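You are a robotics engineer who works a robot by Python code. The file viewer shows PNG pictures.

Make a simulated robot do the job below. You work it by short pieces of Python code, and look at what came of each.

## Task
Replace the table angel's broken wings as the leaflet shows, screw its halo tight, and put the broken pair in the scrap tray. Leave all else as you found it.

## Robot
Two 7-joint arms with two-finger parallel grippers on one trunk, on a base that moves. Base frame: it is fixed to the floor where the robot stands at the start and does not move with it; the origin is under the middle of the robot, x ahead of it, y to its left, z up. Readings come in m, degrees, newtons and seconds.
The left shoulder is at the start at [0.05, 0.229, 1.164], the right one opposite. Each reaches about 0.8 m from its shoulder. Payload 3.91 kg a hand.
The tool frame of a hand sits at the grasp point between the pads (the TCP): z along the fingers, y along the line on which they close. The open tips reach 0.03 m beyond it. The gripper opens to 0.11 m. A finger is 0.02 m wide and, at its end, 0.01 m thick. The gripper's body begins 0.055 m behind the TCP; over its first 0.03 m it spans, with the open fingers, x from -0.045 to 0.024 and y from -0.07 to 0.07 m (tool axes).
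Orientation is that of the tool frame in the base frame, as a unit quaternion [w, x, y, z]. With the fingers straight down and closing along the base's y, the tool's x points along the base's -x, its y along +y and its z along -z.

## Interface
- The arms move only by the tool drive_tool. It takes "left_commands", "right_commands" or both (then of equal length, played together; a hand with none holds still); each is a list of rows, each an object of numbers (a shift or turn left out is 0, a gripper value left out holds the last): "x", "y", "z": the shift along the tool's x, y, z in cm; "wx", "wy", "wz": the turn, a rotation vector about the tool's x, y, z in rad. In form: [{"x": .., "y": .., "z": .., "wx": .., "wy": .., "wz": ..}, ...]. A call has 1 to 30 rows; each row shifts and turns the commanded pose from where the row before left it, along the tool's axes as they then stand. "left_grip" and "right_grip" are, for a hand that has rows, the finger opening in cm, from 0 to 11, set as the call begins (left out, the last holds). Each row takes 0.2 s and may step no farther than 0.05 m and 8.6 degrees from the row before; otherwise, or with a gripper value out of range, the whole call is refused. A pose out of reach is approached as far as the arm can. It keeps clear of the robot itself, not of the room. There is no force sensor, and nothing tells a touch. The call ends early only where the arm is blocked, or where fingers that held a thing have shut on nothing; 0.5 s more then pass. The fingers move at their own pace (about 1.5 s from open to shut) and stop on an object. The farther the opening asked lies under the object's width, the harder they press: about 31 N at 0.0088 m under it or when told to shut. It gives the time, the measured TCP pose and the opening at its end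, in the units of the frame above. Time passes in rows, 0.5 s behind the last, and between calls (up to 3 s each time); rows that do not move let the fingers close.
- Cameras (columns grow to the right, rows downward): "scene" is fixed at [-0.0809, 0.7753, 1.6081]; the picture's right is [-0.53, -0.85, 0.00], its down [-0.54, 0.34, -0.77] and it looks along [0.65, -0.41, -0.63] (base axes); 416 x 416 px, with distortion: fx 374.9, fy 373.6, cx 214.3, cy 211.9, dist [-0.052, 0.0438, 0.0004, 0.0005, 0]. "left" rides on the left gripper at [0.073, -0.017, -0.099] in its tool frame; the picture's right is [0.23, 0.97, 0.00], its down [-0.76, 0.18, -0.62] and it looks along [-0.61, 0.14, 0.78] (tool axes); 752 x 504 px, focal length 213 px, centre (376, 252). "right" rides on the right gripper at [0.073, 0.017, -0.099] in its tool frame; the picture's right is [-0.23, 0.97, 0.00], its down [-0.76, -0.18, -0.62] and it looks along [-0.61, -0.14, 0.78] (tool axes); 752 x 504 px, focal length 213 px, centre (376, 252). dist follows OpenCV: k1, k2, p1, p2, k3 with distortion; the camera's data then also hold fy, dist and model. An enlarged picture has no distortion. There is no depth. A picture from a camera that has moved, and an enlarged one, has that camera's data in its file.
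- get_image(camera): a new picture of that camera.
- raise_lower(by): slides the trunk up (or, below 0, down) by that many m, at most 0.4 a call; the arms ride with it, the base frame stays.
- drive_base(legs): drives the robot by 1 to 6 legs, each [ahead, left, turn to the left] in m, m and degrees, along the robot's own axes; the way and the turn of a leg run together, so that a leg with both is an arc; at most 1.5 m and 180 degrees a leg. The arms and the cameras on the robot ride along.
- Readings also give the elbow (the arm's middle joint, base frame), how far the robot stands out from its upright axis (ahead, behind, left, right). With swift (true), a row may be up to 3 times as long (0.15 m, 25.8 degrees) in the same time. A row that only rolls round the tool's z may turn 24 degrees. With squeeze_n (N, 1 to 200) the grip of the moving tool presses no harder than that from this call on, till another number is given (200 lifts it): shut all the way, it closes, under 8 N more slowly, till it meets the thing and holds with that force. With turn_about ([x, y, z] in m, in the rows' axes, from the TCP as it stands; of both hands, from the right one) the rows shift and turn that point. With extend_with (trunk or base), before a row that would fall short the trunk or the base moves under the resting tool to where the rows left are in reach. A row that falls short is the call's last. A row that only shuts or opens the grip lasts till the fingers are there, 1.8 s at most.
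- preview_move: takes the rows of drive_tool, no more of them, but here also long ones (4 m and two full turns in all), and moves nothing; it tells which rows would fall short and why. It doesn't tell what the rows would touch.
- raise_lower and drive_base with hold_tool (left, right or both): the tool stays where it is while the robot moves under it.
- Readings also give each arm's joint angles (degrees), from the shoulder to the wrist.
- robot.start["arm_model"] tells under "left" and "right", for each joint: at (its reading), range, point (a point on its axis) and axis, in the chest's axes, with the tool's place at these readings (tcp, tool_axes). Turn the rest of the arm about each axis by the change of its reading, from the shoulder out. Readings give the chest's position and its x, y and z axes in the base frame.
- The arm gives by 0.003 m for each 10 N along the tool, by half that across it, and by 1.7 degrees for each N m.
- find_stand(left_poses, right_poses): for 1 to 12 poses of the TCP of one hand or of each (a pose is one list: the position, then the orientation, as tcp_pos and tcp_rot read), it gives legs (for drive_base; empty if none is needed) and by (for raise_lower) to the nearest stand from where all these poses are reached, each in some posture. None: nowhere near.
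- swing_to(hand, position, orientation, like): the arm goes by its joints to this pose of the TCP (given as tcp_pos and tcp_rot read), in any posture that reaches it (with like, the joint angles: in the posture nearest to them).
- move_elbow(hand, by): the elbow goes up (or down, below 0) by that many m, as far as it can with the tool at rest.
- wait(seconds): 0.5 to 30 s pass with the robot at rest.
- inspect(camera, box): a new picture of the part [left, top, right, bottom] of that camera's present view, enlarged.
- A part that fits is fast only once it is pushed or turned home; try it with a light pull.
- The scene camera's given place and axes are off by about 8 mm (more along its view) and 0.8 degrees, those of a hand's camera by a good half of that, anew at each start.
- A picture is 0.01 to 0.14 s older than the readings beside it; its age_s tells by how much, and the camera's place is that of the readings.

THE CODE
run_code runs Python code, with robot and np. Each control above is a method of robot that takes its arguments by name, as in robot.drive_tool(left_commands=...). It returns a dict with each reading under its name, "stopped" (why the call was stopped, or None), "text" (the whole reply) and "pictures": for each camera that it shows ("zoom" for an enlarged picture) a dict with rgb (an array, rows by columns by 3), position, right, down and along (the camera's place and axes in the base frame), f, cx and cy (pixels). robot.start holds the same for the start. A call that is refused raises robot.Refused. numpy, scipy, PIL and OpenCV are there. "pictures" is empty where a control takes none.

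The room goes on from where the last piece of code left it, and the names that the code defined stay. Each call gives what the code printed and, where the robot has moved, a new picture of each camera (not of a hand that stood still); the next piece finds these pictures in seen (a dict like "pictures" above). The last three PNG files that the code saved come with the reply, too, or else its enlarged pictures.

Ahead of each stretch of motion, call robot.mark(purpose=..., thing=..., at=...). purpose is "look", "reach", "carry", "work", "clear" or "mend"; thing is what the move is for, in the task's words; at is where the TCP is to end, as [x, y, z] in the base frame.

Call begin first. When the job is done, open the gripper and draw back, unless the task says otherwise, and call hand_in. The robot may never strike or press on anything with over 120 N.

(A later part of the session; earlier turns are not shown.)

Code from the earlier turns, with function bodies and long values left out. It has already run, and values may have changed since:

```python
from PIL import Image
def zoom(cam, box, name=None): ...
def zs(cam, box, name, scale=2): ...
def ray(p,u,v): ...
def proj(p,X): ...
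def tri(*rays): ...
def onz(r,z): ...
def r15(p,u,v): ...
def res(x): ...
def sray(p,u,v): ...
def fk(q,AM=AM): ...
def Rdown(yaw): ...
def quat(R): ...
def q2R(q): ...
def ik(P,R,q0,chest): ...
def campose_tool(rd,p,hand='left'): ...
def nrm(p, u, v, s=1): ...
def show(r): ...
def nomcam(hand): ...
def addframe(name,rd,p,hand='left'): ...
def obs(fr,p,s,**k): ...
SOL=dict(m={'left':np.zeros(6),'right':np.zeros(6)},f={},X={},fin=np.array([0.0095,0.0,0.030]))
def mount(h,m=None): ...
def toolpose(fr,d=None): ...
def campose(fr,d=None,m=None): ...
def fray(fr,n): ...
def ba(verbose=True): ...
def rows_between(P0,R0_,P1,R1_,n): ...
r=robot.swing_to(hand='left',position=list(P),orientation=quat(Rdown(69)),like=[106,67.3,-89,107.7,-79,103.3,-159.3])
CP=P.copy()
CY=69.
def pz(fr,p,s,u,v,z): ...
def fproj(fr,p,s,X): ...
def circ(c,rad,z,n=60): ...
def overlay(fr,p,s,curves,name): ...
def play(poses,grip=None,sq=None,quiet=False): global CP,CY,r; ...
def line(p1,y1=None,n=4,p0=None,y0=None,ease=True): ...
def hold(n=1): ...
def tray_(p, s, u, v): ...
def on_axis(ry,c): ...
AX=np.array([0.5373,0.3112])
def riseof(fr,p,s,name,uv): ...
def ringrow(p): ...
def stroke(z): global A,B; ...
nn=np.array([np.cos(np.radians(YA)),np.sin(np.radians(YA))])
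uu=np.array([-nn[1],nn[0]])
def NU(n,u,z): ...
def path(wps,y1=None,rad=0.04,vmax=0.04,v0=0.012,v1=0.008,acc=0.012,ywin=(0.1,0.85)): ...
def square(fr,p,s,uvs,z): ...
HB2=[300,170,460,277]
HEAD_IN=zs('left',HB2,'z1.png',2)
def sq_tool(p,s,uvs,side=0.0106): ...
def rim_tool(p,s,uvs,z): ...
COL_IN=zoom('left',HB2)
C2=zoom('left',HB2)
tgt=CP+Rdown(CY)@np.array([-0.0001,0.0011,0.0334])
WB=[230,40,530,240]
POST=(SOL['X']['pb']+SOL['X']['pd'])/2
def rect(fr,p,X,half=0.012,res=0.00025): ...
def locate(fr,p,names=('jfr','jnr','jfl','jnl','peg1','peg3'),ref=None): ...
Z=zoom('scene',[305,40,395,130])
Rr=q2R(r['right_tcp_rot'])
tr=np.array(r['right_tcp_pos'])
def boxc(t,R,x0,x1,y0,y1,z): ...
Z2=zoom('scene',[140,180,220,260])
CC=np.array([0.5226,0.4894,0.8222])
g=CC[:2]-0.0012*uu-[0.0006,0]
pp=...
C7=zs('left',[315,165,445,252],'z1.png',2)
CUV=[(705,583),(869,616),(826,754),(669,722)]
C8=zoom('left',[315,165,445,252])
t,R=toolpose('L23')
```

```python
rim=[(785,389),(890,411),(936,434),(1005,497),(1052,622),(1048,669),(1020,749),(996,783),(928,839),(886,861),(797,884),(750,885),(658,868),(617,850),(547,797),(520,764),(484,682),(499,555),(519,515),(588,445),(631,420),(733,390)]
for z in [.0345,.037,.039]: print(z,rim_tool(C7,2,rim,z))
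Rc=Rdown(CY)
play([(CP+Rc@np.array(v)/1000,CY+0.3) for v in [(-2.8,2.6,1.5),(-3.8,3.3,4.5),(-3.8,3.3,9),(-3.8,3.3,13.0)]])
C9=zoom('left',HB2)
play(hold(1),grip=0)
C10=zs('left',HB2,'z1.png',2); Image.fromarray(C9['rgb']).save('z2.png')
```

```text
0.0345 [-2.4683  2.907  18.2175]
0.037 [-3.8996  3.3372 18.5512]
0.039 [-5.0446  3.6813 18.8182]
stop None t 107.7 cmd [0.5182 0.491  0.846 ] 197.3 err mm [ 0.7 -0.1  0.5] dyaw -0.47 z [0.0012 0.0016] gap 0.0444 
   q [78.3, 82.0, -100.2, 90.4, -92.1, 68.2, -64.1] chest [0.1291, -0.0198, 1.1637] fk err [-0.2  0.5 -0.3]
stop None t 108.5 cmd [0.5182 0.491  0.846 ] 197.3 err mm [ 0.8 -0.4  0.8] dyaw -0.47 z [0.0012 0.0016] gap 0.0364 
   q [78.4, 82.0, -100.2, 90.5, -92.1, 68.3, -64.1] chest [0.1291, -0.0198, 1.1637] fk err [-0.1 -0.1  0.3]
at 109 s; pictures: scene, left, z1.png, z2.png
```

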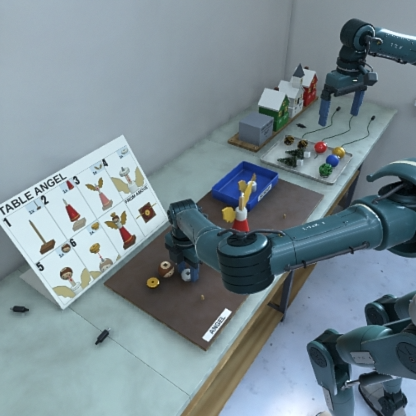

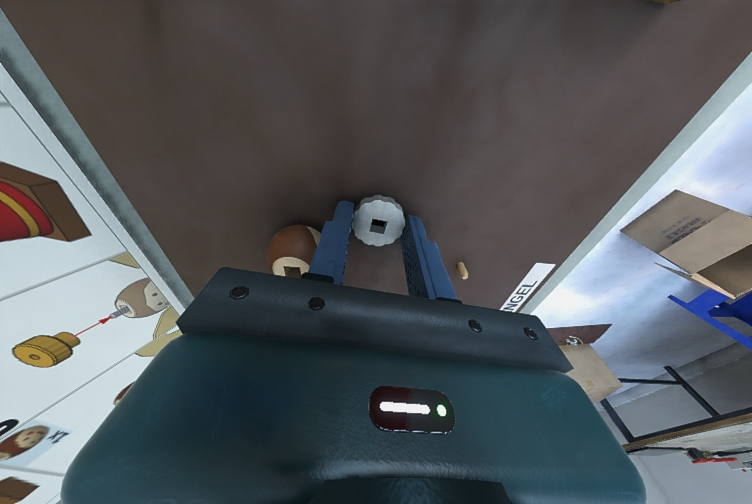

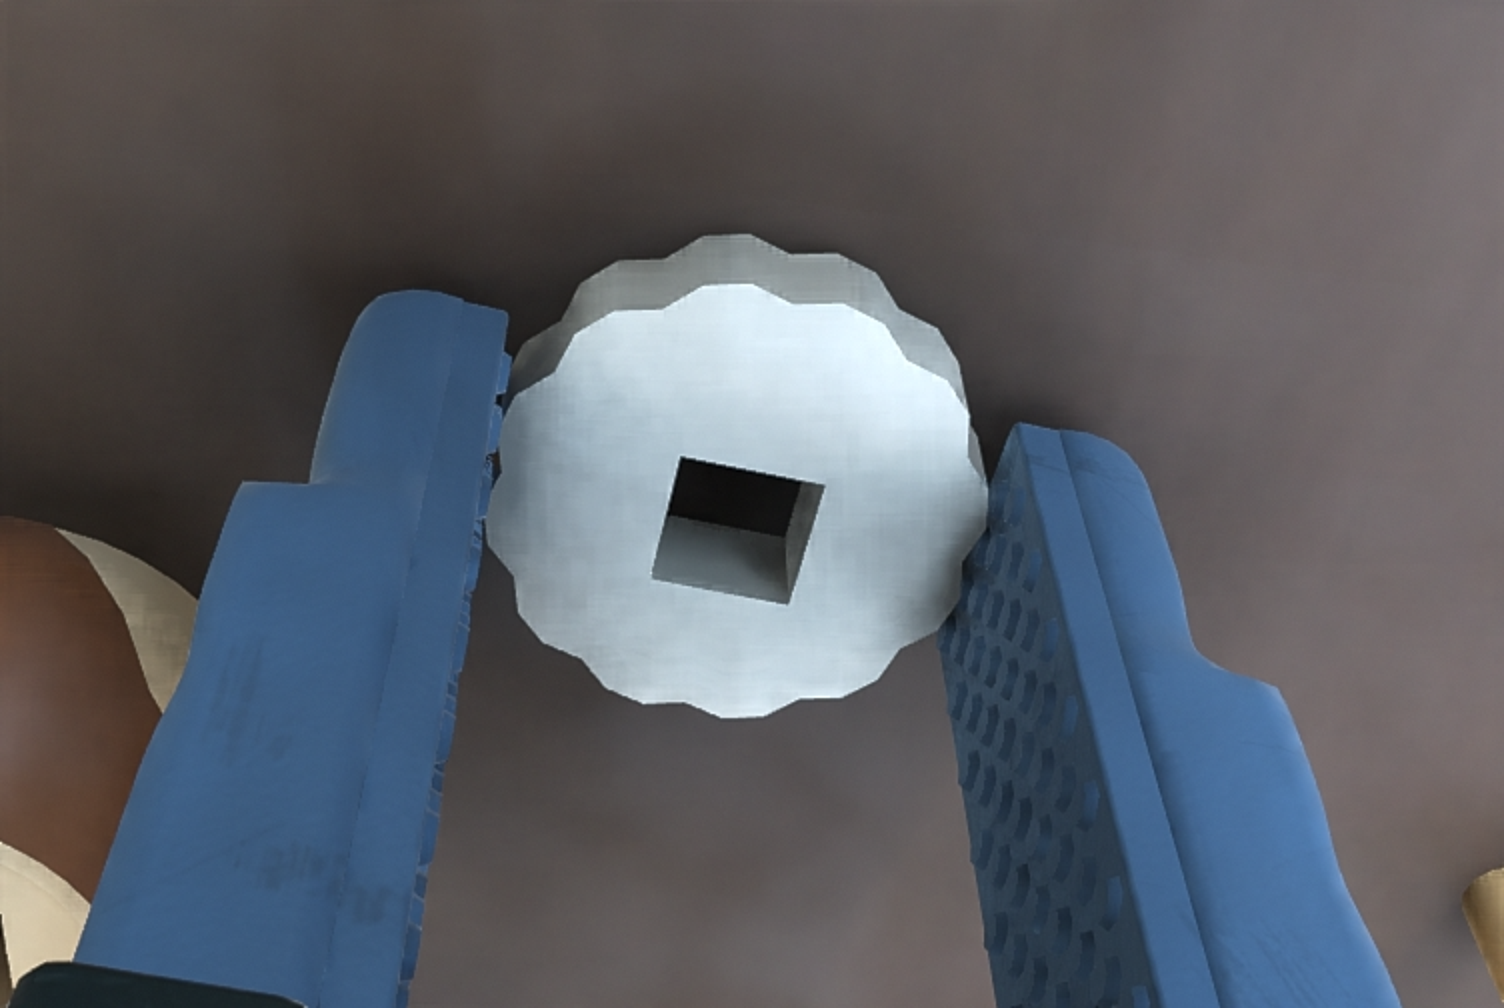

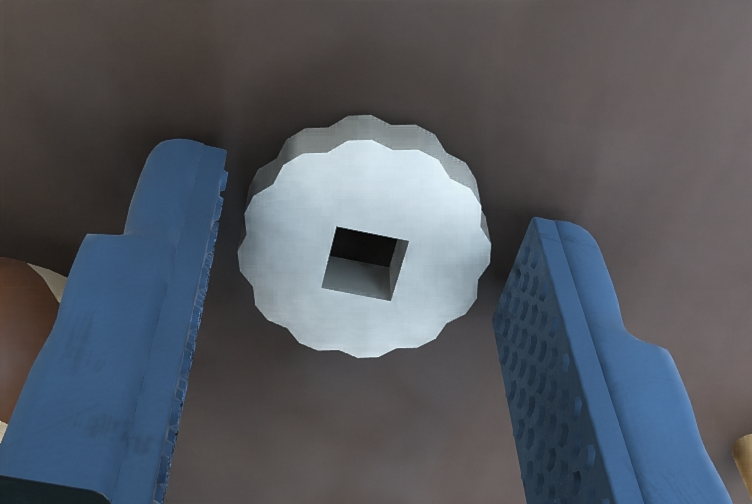

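```python
sq_tool(C10,2,[(680,456),(826,485),(790,605),(651,578)],0.0107)
robot.mark(purpose='carry',thing='collar',at=[*AX,0.990])
pp=path([[*CP[:2],1.07],[0.5381,0.3117,1.07],[0.5381,0.3117,1.054]],y1=204.8,rad=[0.06,0.016],v0=0.012,acc=0.012,v1=0.006,ywin=(0.25,0.7))
play(pp)
P1=zoom('left',WB); locate('L24',P1); P2=zs('left',[300,145,460,252],'z1.png',2)
```

```text
tool centre [-0.2416  0.0071 23.1164] sides [10.7776 10.6834 10.7168 10.6222] yaw rel tool [0.6 0.9 0.3 1.2] 0.74
stop None t 111.4 cmd [0.5381 0.3117 1.054 ] 204.8 err mm [-0.4  0.6  0.7] dyaw -0.56 z [-0.0022 -0.0034] gap 0.0364 
   q [100.4, 69.5, -87.0, 110.1, -82.0, 100.5, -24.2] chest [0.1291, -0.0198, 1.1632] fk err [-0.   1.2  2. ]
[('jfr', 1.0), ('jnr', 0.99), ('jfl', 1.0), ('jnl', 0.97), ('peg3', 0.99)] res 0.6
true tool [0.538  0.3116 1.0548] tilt [-0.0012 -0.0026] yaw 204.32 post in tool [ 0.26  0.93 55.64]
at 111 s; pictures: scene, left, z1.png
```

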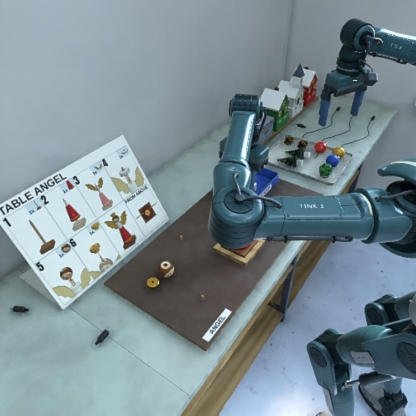

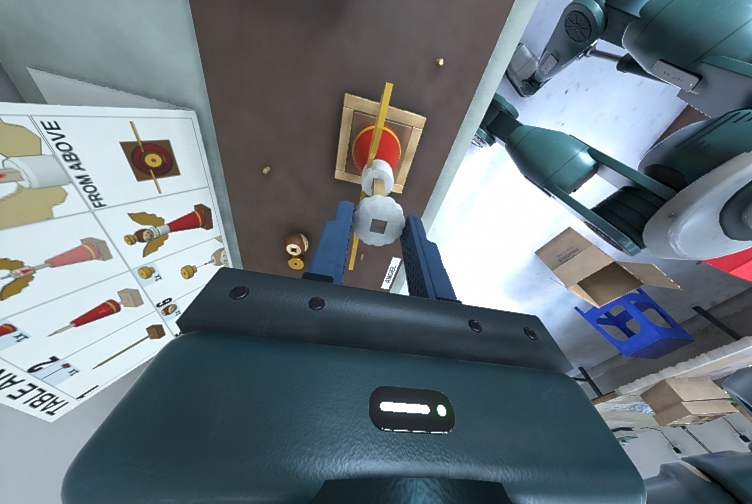

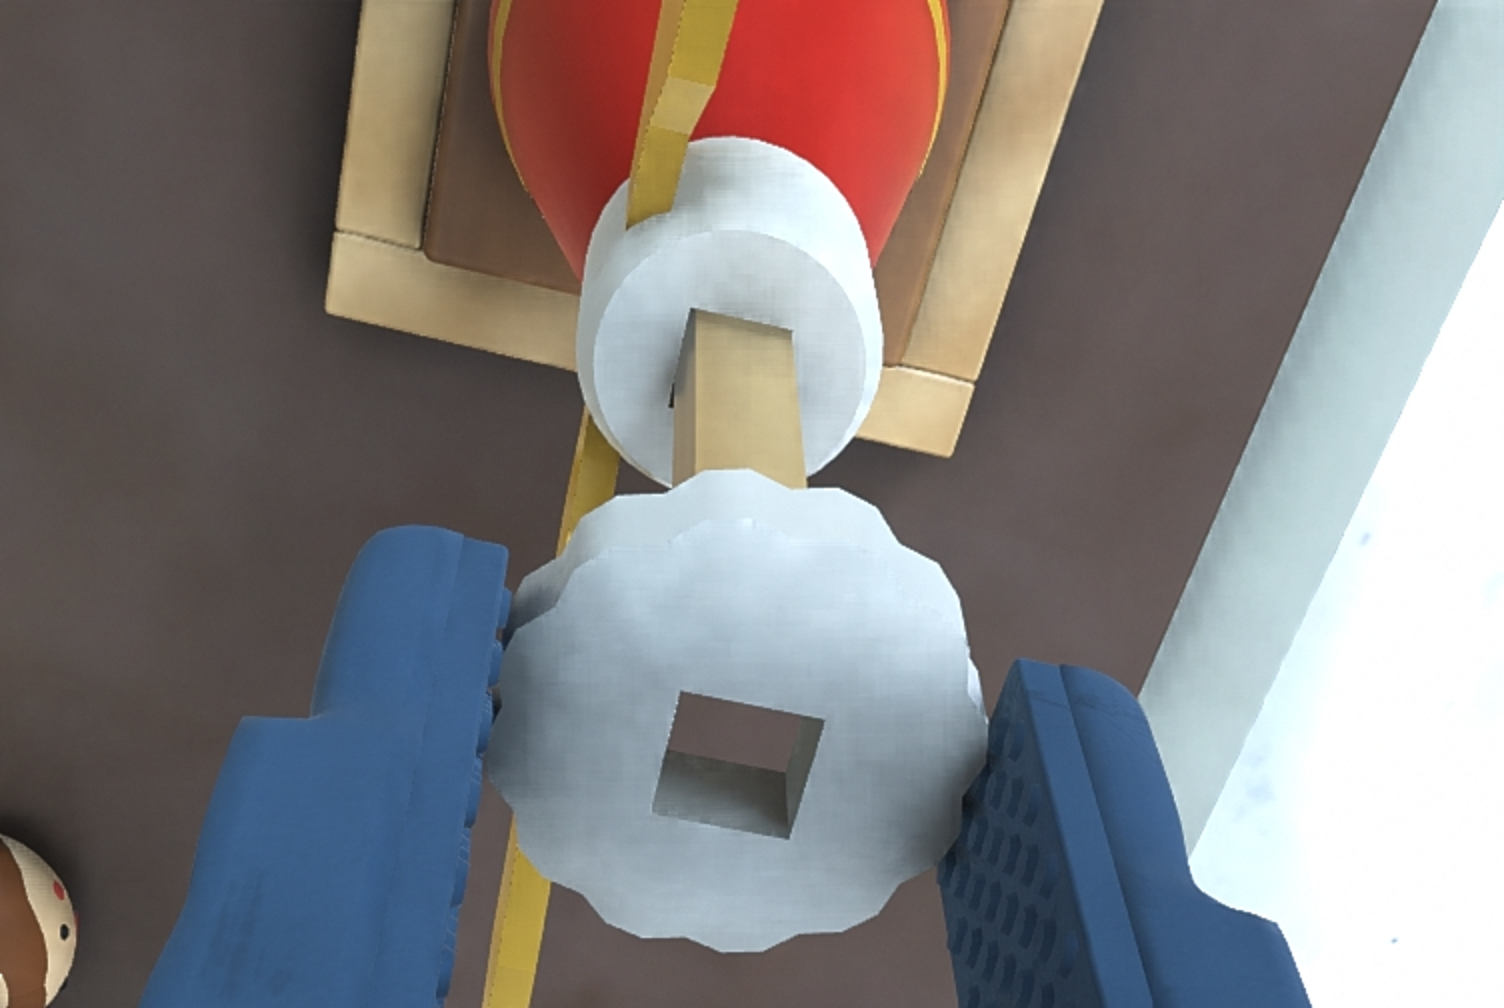

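```python
t,R=toolpose('L24'); c=(pz('L24',P2,2,793,331,.957)+pz('L24',P2,2,668,407,.957))/2; print(c,R.T@(c-t)*1000)
d=Rdown(CY)@np.array([0.0003,0.0004,0])
play([(CP+d+[0,0,-z],CY) for z in [.005,.011,.017]])
P3=zs('left',HB2,'z1.png',2); locate('L25',zoom('left',WB))
```

```text
[0.5381 0.3108 0.957 ] [ 0.5499  0.0906 97.7987]
stop None t 112.4 cmd [0.5379 0.3113 1.037 ] 204.8 err mm [-1.5  0.1 -0. ] dyaw -0.56 z [-0.0022 -0.0034] gap 0.0364 
   q [98.3, 70.0, -87.8, 111.2, -83.6, 98.2, -24.0] chest [0.1292, -0.0198, 1.1632] fk err [-0.7  0.4  0.9]
[('jfr', 1.0), ('jnr', 0.99), ('jfl', 1.0), ('jnl', 0.97), ('peg3', 0.99)] res 0.6
true tool [0.5371 0.3108 1.0374] tilt [-0.0005 -0.0032] yaw 204.29 post in tool [-0.1  -0.19 38.27]
at 112 s; pictures: scene, left, z1.png
```

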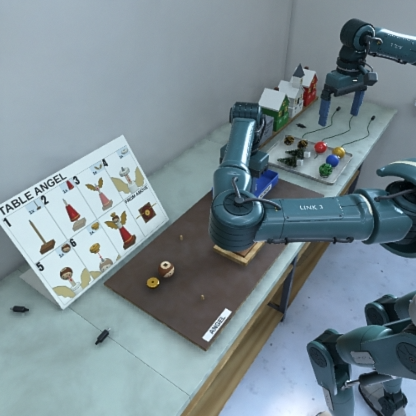

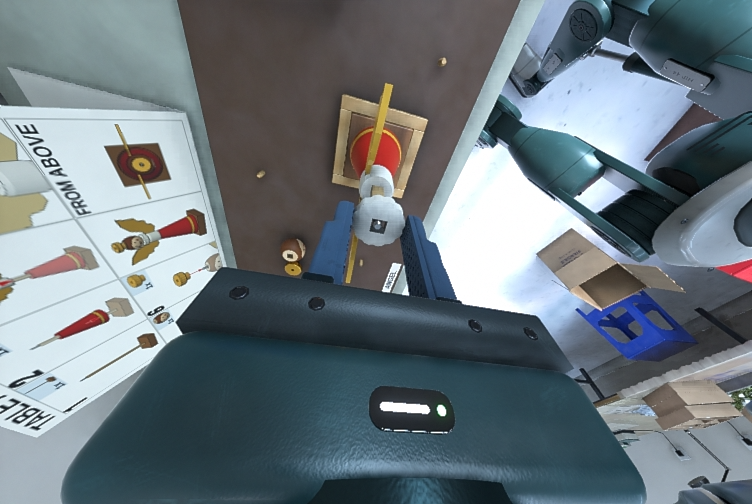

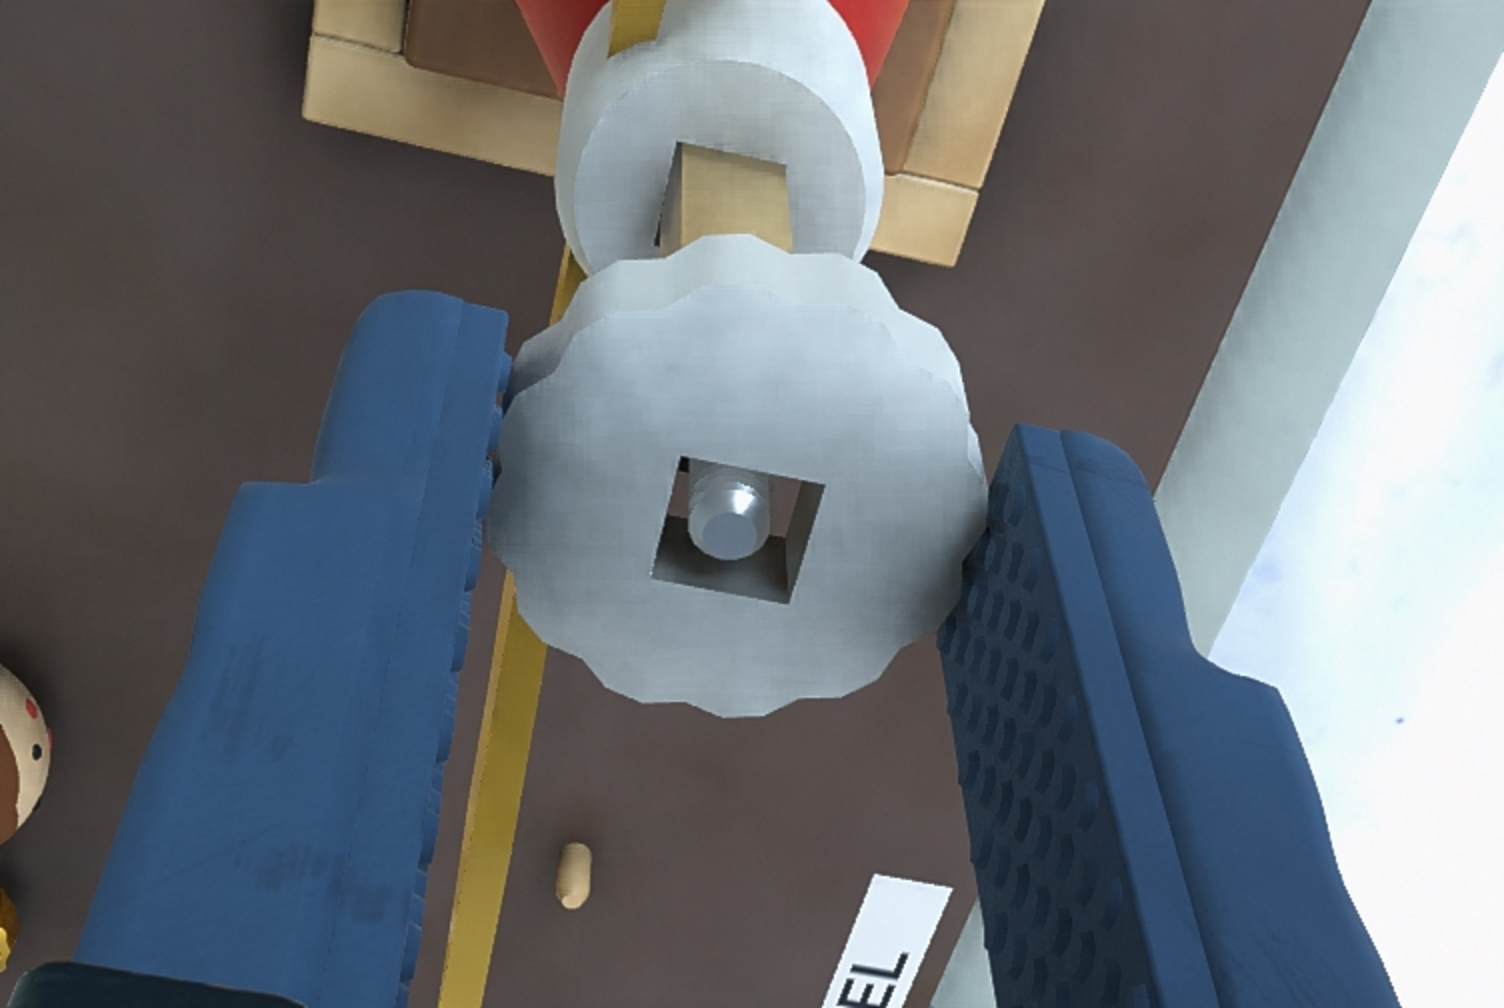

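```python
xy=(CP+Rdown(CY)@np.array([0,-0.0005,0]))[:2]
play([(np.r_[xy,z],CY) for z in [1.034,1.031,1.028,1.023,1.015,1.005,0.997,0.992,0.9888]])
P4=zoom('left',HB2)
Image.fromarray(np.hstack([COL_IN['rgb'],P4['rgb']])).save('z1.png')
```

```text
stop None t 114.4 cmd [0.5383 0.3115 0.9888] 204.8 err mm [-0.  -0.3  2.2] dyaw -0.56 z [ 0.0006 -0.0028] gap 0.0364 
   q [92.9, 70.7, -90.8, 112.2, -88.3, 91.4, -24.2] chest [0.129, -0.0188, 1.1679] fk err [-0.3  0.5 -1.2]
at 114 s; pictures: scene, left, z1.png
```

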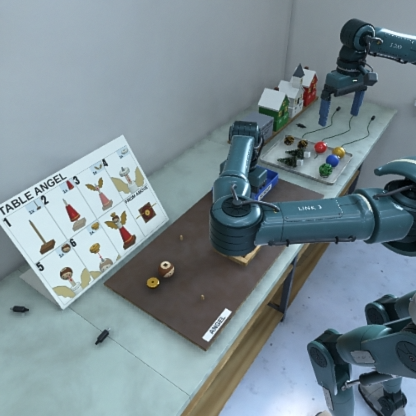

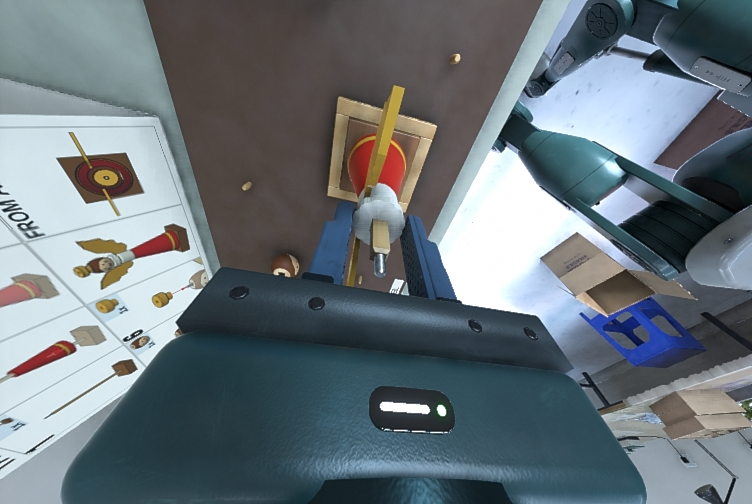

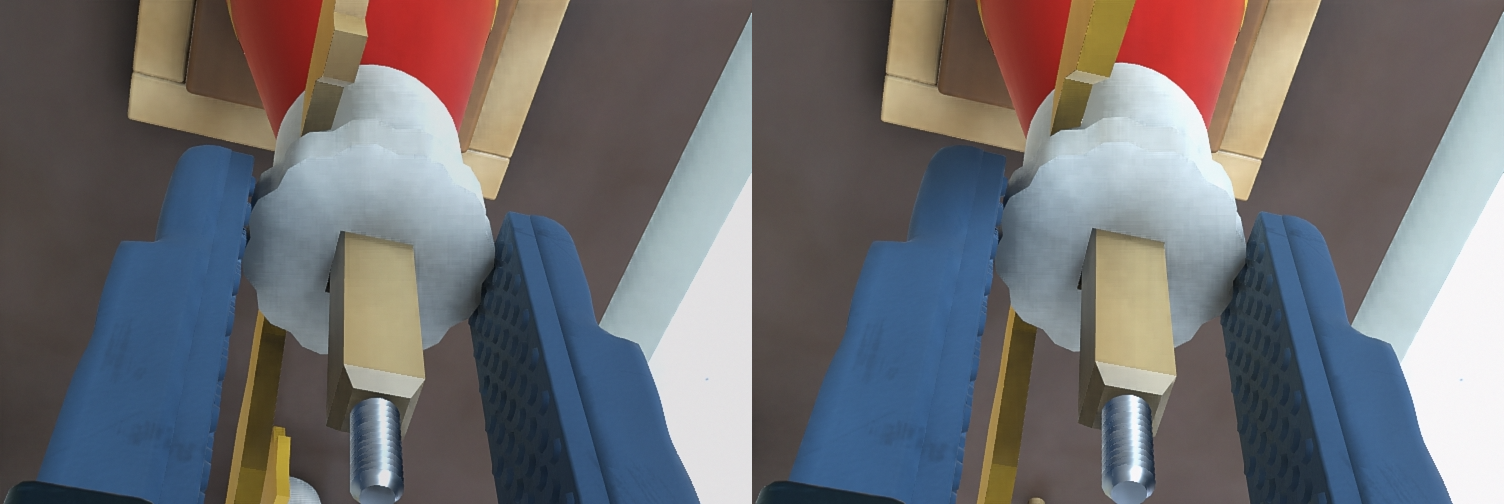

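```python
robot.mark(purpose='clear',thing='collar',at=list(CP+[0,0,0.07]))
play(hold(1),grip=5.8)
HC=(SOL['X']['ha']+SOL['X']['hc'])/2
robot.mark(purpose='reach',thing='head',at=[*HC[:2],0.848])
g=HC[:2]+[-0.0008,0.0005]
pp=path([[*CP[:2],1.07],[*g,1.05],[*g,0.887]],y1=204.8,rad=[0.018,0.09],v0=0.014,acc=0.012,v1=0.008)
play(pp)
H5=zs('left',[315,165,445,252],'z1.png',2); addframe('L26',r,H5)
```

```text
stop None t 115.2 cmd [0.5383 0.3115 0.9888] 204.8 err mm [ 0.5  1.6 -0.6] dyaw -0.56 z [ 0.0044 -0.0005] gap 0.0576 
   q [92.7, 70.8, -90.9, 112.4, -88.6, 91.1, -24.1] chest [0.1292, -0.0187, 1.1677] fk err [-0.6  0.5 -3. ]
stop None t 118.5 cmd [0.5559 0.5365 0.887 ] 204.8 err mm [ 0.5 -1.6 -0.3] dyaw -0.56 z [ 0.0044 -0.0005] gap 0.0576 
   q [84.2, 77.3, -99.0, 75.9, -87.6, 75.4, -67.3] chest [0.1281, -0.0196, 1.1642] fk err [ 0.  -0.4  0.3]
at 118 s; pictures: scene, left, z1.png
```

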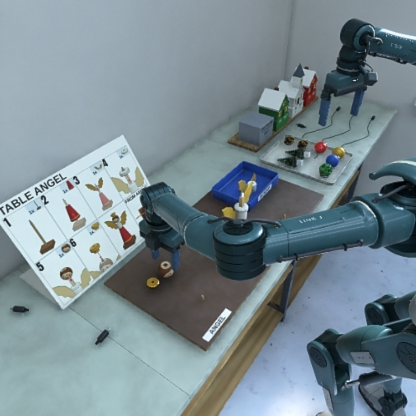

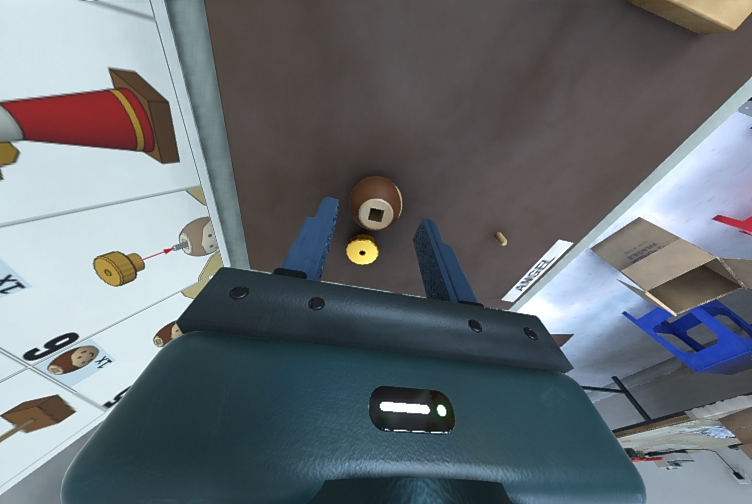

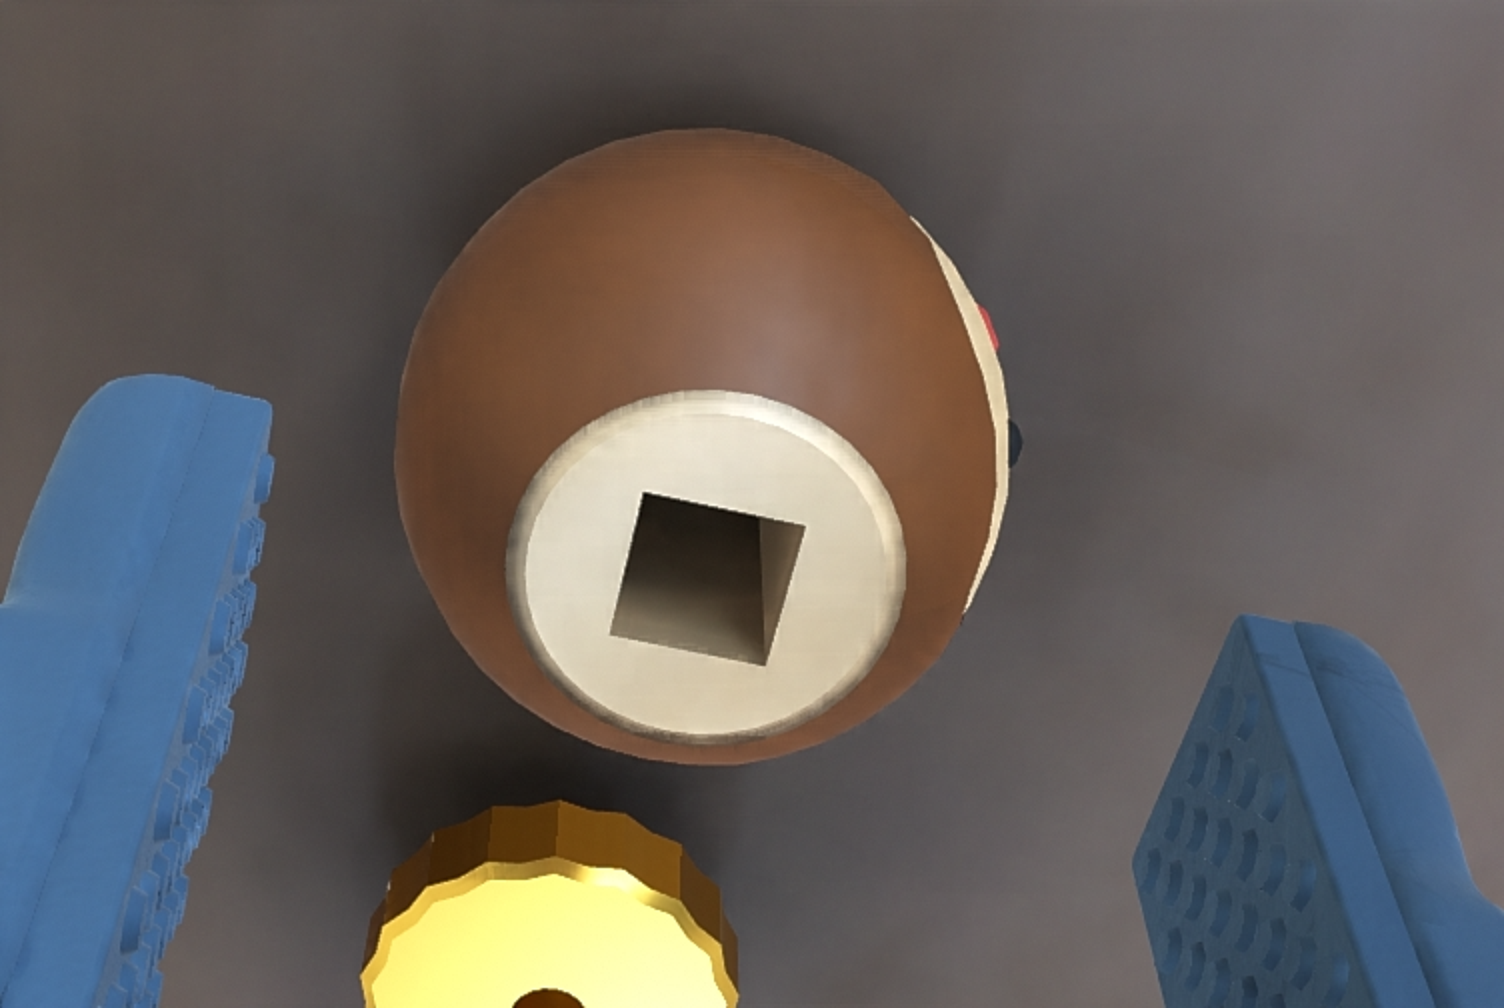

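```python
HUV=[(643,491),(807,526),(766,667),(609,634)]
sq_tool(H5,2,HUV); c=square('L26',H5,2,HUV,0.8478)
H6=zoom('left',[315,165,445,252]); df=np.abs(H6['rgb'].astype(float)-H5['rgb']).mean(); print(df); assert df<3
t,R=toolpose('L26'); d=R.T@(c-t); assert np.linalg.norm(d[:2])<0.004
tgt=CP+Rdown(CY)@np.array([d[0]*0.6,d[1]*0.7,d[2]])
play(line(tgt,CY+0.3,n=4),grip=5.2)
H7=zoom('left',HB2)
play(hold(1),grip=0)
H8=zs('left',HB2,'z1.png',2); Image.fromarray(H7['rgb']).save('z2.png')
```

```text
tool centre [-0.2944 -1.5658 38.3858] sides [10.6401 10.6138 10.6027 10.5434] yaw rel tool [ 0.2  0.3 -0.2  0.5] 0.18
centre [0.5578 0.5364 0.8478] sides [10.7005 10.6603 10.6606 10.5918] ang rel jig [0.4 0.4 0.1 0.6] 0.39 tool yaw rel jig 0.17 in tool [-0.7465 -1.4531 39.2223] tool [0.5566 0.5351 0.887 ]
7.005568044298098
Traceback (most recent call last):
  File "code68", line 4, in <module>
    H6=zoom('left',[315,165,445,252]); df=np.abs(H6['rgb'].astype(float)-H5['rgb']).mean(); print(df); assert df<3
                                                                                                              ^^^^
AssertionError
at 118 s; pictures: 203_zoom.png
```

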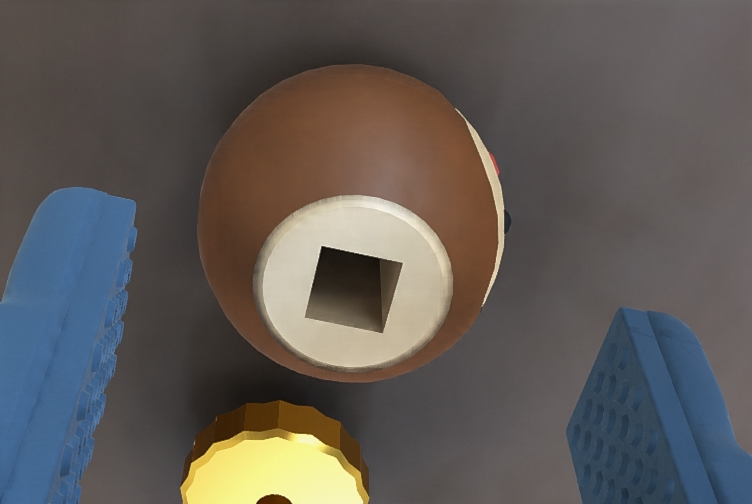

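```python
t,R=toolpose('L26'); d=R.T@(c-t)
tgt=CP+Rdown(CY)@np.array([-0.0002,-0.0011,0.0389])
play(line(tgt,CY+0.3,n=4),grip=5.2)
H7=zoom('left',HB2)
play(hold(1),grip=0)
H8=zs('left',HB2,'z1.png',2); Image.fromarray(H7['rgb']).save('z2.png')
```

```text
stop None t 119.8 cmd [0.5568 0.5372 0.8481] 205.1 err mm [ 1.3 -0.2  0.7] dyaw -0.35 z [ 0.0017 -0.0011] gap 0.0517 
   q [79.2, 74.9, -100.1, 72.4, -86.4, 69.5, -68.0] chest [0.128, -0.0196, 1.1642] fk err [0.1 1.4 0.1]
stop None t 120.7 cmd [0.5568 0.5372 0.8481] 205.1 err mm [ 1.4 -0.2  0.6] dyaw -0.35 z [0.0011 0.0017] gap 0.0411 
   q [79.2, 74.9, -100.1, 72.4, -86.4, 69.5, -68.0] chest [0.128, -0.0195, 1.1642] fk err [0.1 1.4 0.1]
at 121 s; pictures: scene, left, z1.png, z2.png
```

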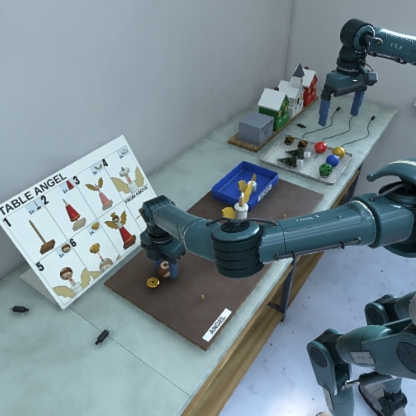

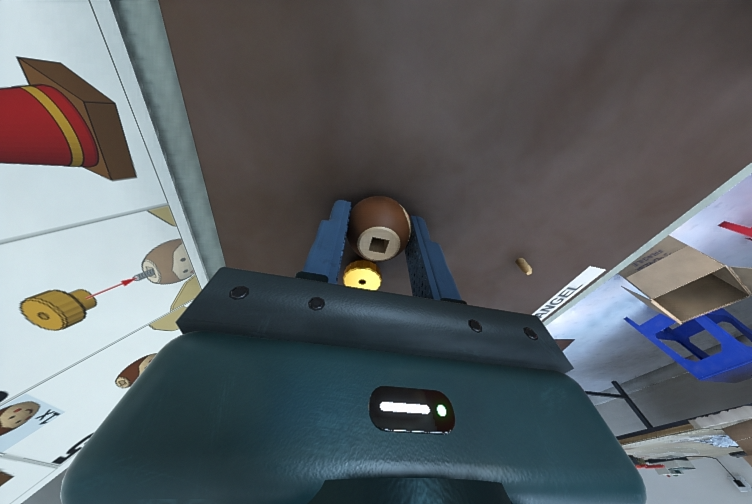

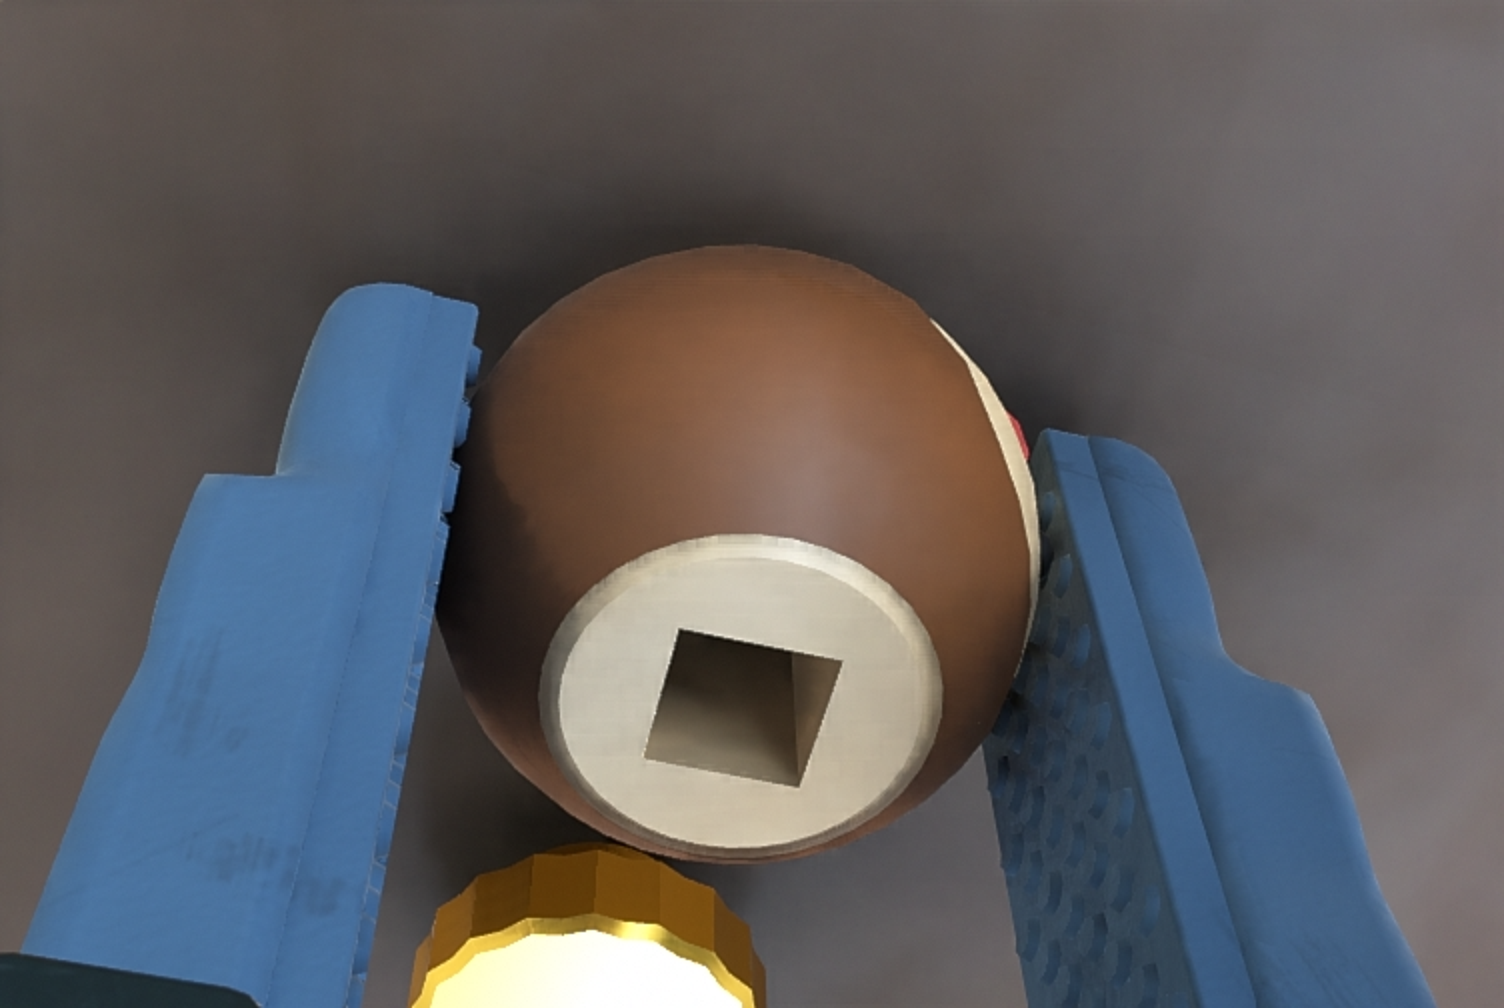

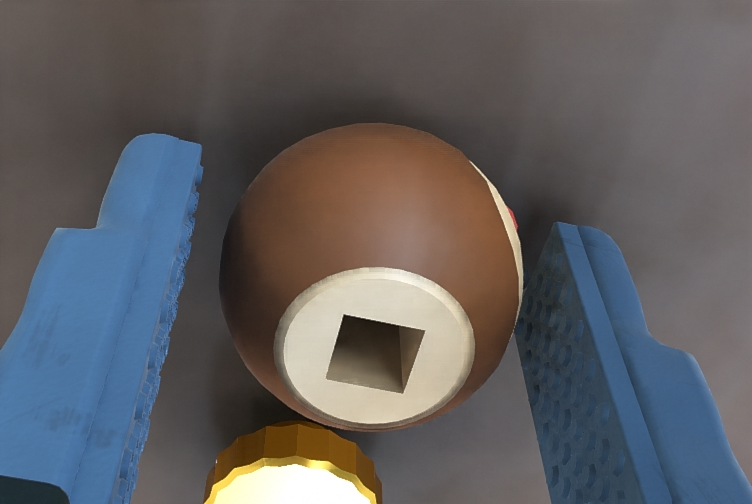

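```python
sq_tool(H8,2,[(679,628),(843,661),(798,787),(643,758)])
robot.mark(purpose='carry',thing='head',at=[*AX,1.004])
pp=path([[*CP[:2],1.075],[0.5382,0.3117,1.075],[0.5382,0.3117,1.060]],y1=205.1,rad=[0.09,0.015],v0=0.012,acc=0.012,v1=0.006)
play(pp)
locate('L27',zoom('left',WB)); P5=zs('left',[300,155,460,262],'z1.png',2)
```

```text
tool centre [ 0.5349 -0.2313  0.4877] sides [10.6349 10.5985 10.5263 10.6402] yaw rel tool [-0.4 -0.5 -0.2  0.1] -0.23
stop None t 123.9 cmd [0.5382 0.3117 1.06  ] 205.1 err mm [-1.7  0.  -0.9] dyaw -0.35 z [ 0. -0.] gap 0.0412 
   q [100.3, 69.4, -86.0, 110.2, -81.8, 101.5, -23.4] chest [0.128, -0.0195, 1.1638] fk err [-1.5  0.9  0.6]
[('jfr', 0.99), ('jnr', 1.0), ('jfl', 1.0), ('jnl', 0.99), ('peg3', 0.99)] res 0.9
true tool [0.5366 0.3109 1.0601] tilt [ 0.0009 -0.0004] yaw 204.8 post in tool [ 0.27 -0.52 60.98]
at 124 s; pictures: scene, left, z1.png
```

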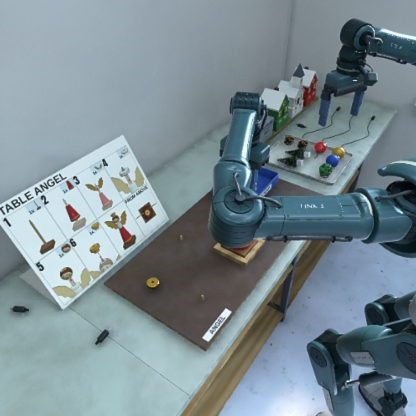

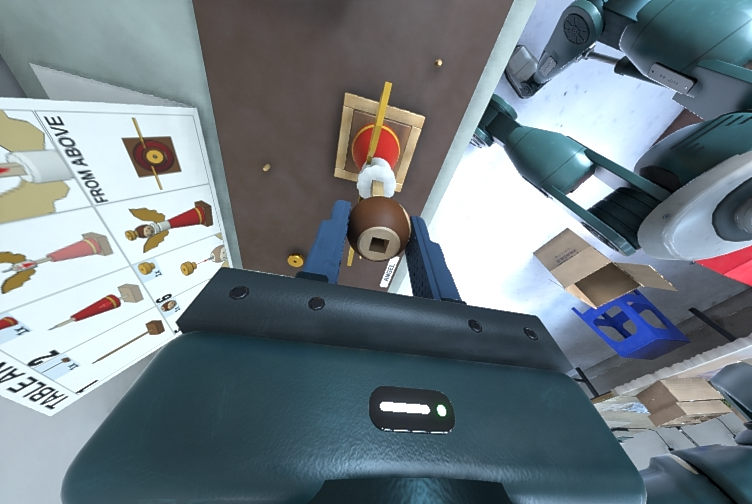

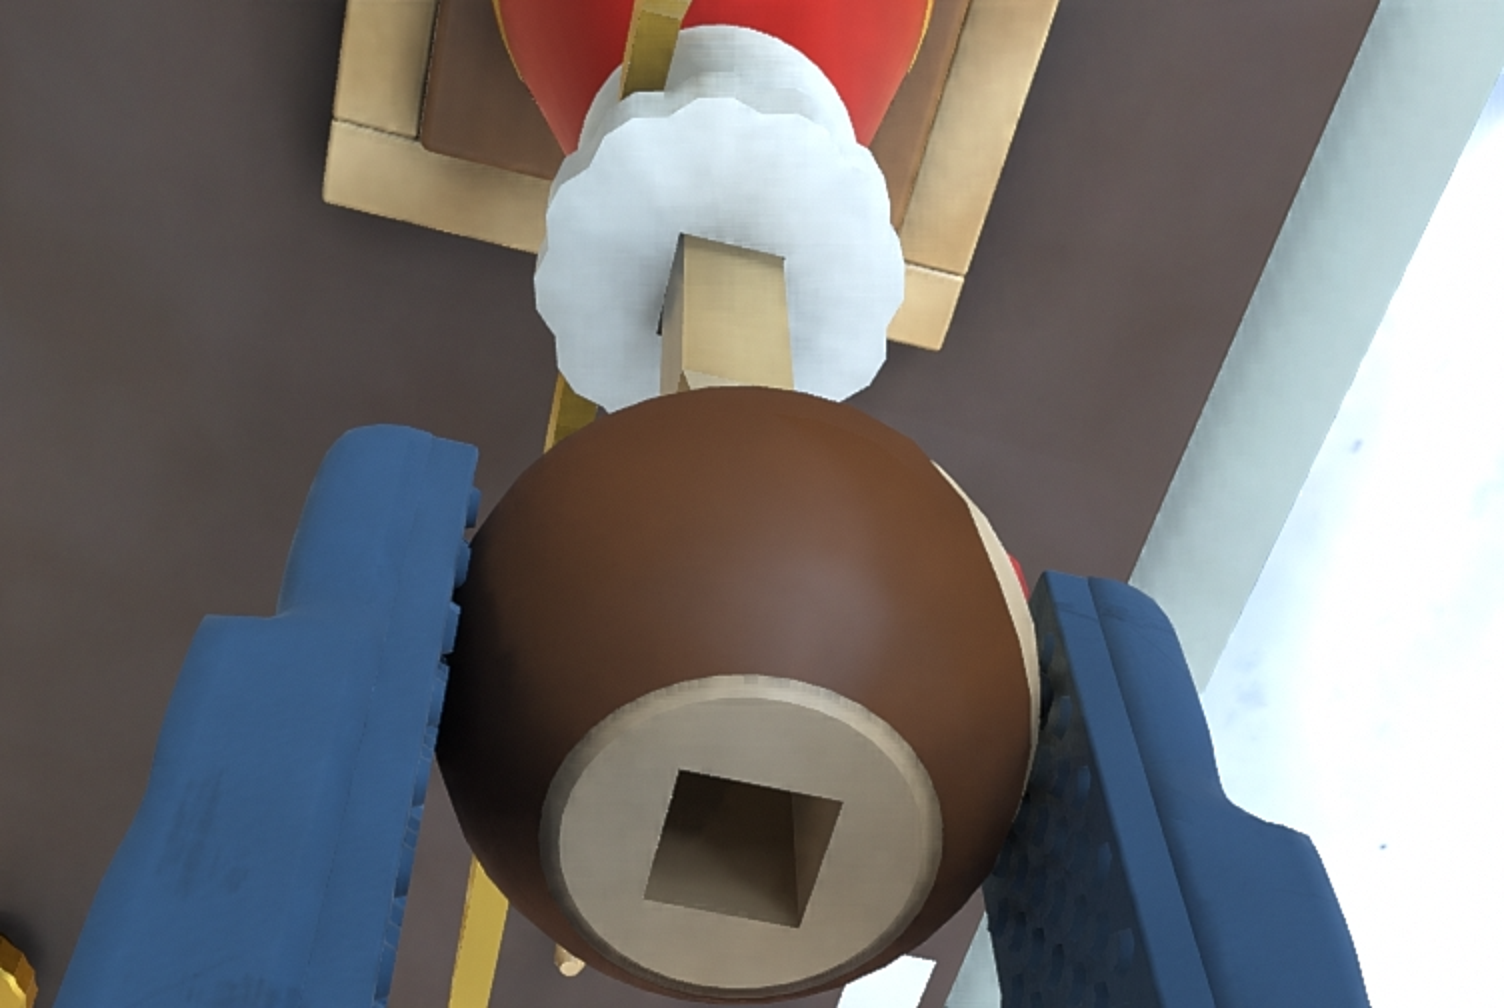

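```python
t,R=toolpose('L27'); sh=pz('L27',P5,2,683,371,SOL['X']['pa'][2])-SOL['X']['pa']; e=R.T@(POST+sh-t); print('post shift',sh*1000,'in tool',e*1000)
e=np.array([e[0]-0.0005,e[1]+0.0002,0]); assert np.linalg.norm(e)<0.0015
xy=(CP+Rdown(CY)@e*0.6)[:2]
play([(np.r_[xy,z],CY+0.3) for z in [1.055,1.048,1.043,1.040,1.037,1.034,1.030,1.024]])
locate('L28',zoom('left',WB)); P6=zs('left',HB2,'z1.png',1)
```

```text
post shift [ 0.1924 -0.027   0.    ] in tool [ 0.3802 -0.6877 60.9769]
stop None t 126.0 cmd [0.5384 0.3119 1.024 ] 205.4 err mm [-1.9 -2.3  2.1] dyaw -0.08 z [ 0. -0.] gap 0.0412 
   q [97.3, 70.2, -89.1, 111.6, -84.8, 96.3, -22.9] chest [0.1282, -0.0188, 1.1663] fk err [-0.8 -0.4  0.5]
[('jfr', 0.99), ('jnr', 1.0), ('jfl', 1.0), ('peg3', 0.99)] res 0.9
true tool [0.5372 0.3105 1.0256] tilt [-0.0005  0.0005] yaw 205.32 post in tool [-0.3  -0.17 26.41]
at 126 s; pictures: scene, left, z1.png
```

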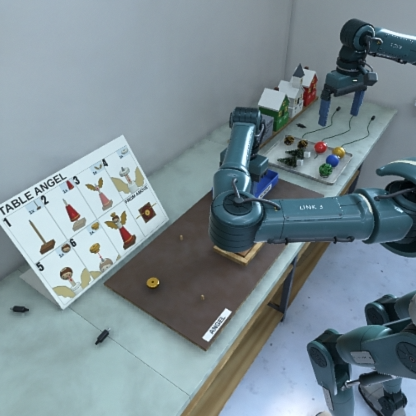

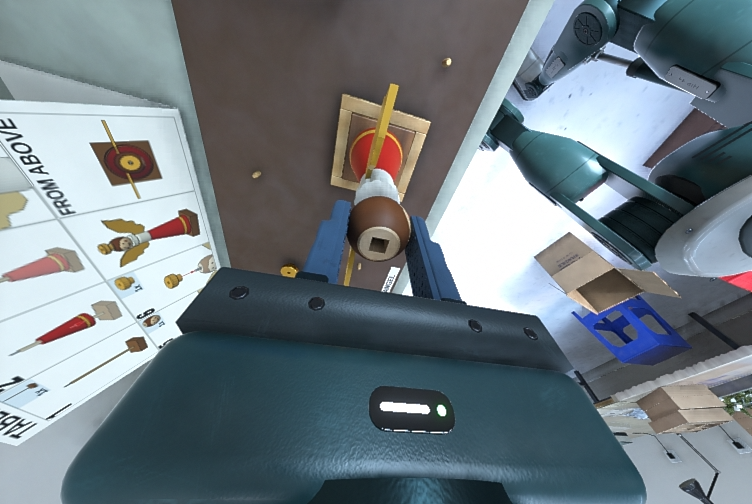

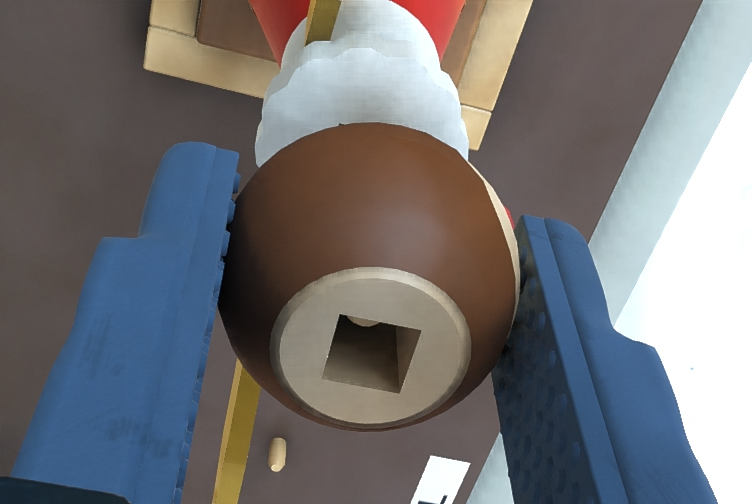

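```python
play([(np.r_[0.5381,0.3120,z],CY) for z in [1.017,1.010,1.006,1.0032]])
P7=zoom('left',HB2); locate('L29',zoom('left',WB))
Image.fromarray(np.hstack([HEAD_IN['rgb'],P7['rgb']])).save('z1.png')
```

```text
stop None t 127.1 cmd [0.5381 0.312  1.0032] 205.4 err mm [-0.8  0.4  2.4] dyaw -0.08 z [ 0. -0.] gap 0.0412 
   q [94.9, 70.7, -90.1, 112.1, -86.8, 93.6, -23.2] chest [0.1284, -0.0189, 1.1664] fk err [-0.7  0.7  0.7]
[('jfr', 0.99), ('jnr', 0.99), ('jfl', 1.0), ('peg3', 0.99)] res 0.7
true tool [0.5375 0.3114 1.0053] tilt [ 0.0003 -0.0016] yaw 205.3 post in tool [0.37 0.45 6.17]
at 127 s; pictures: scene, left, z1.png
```

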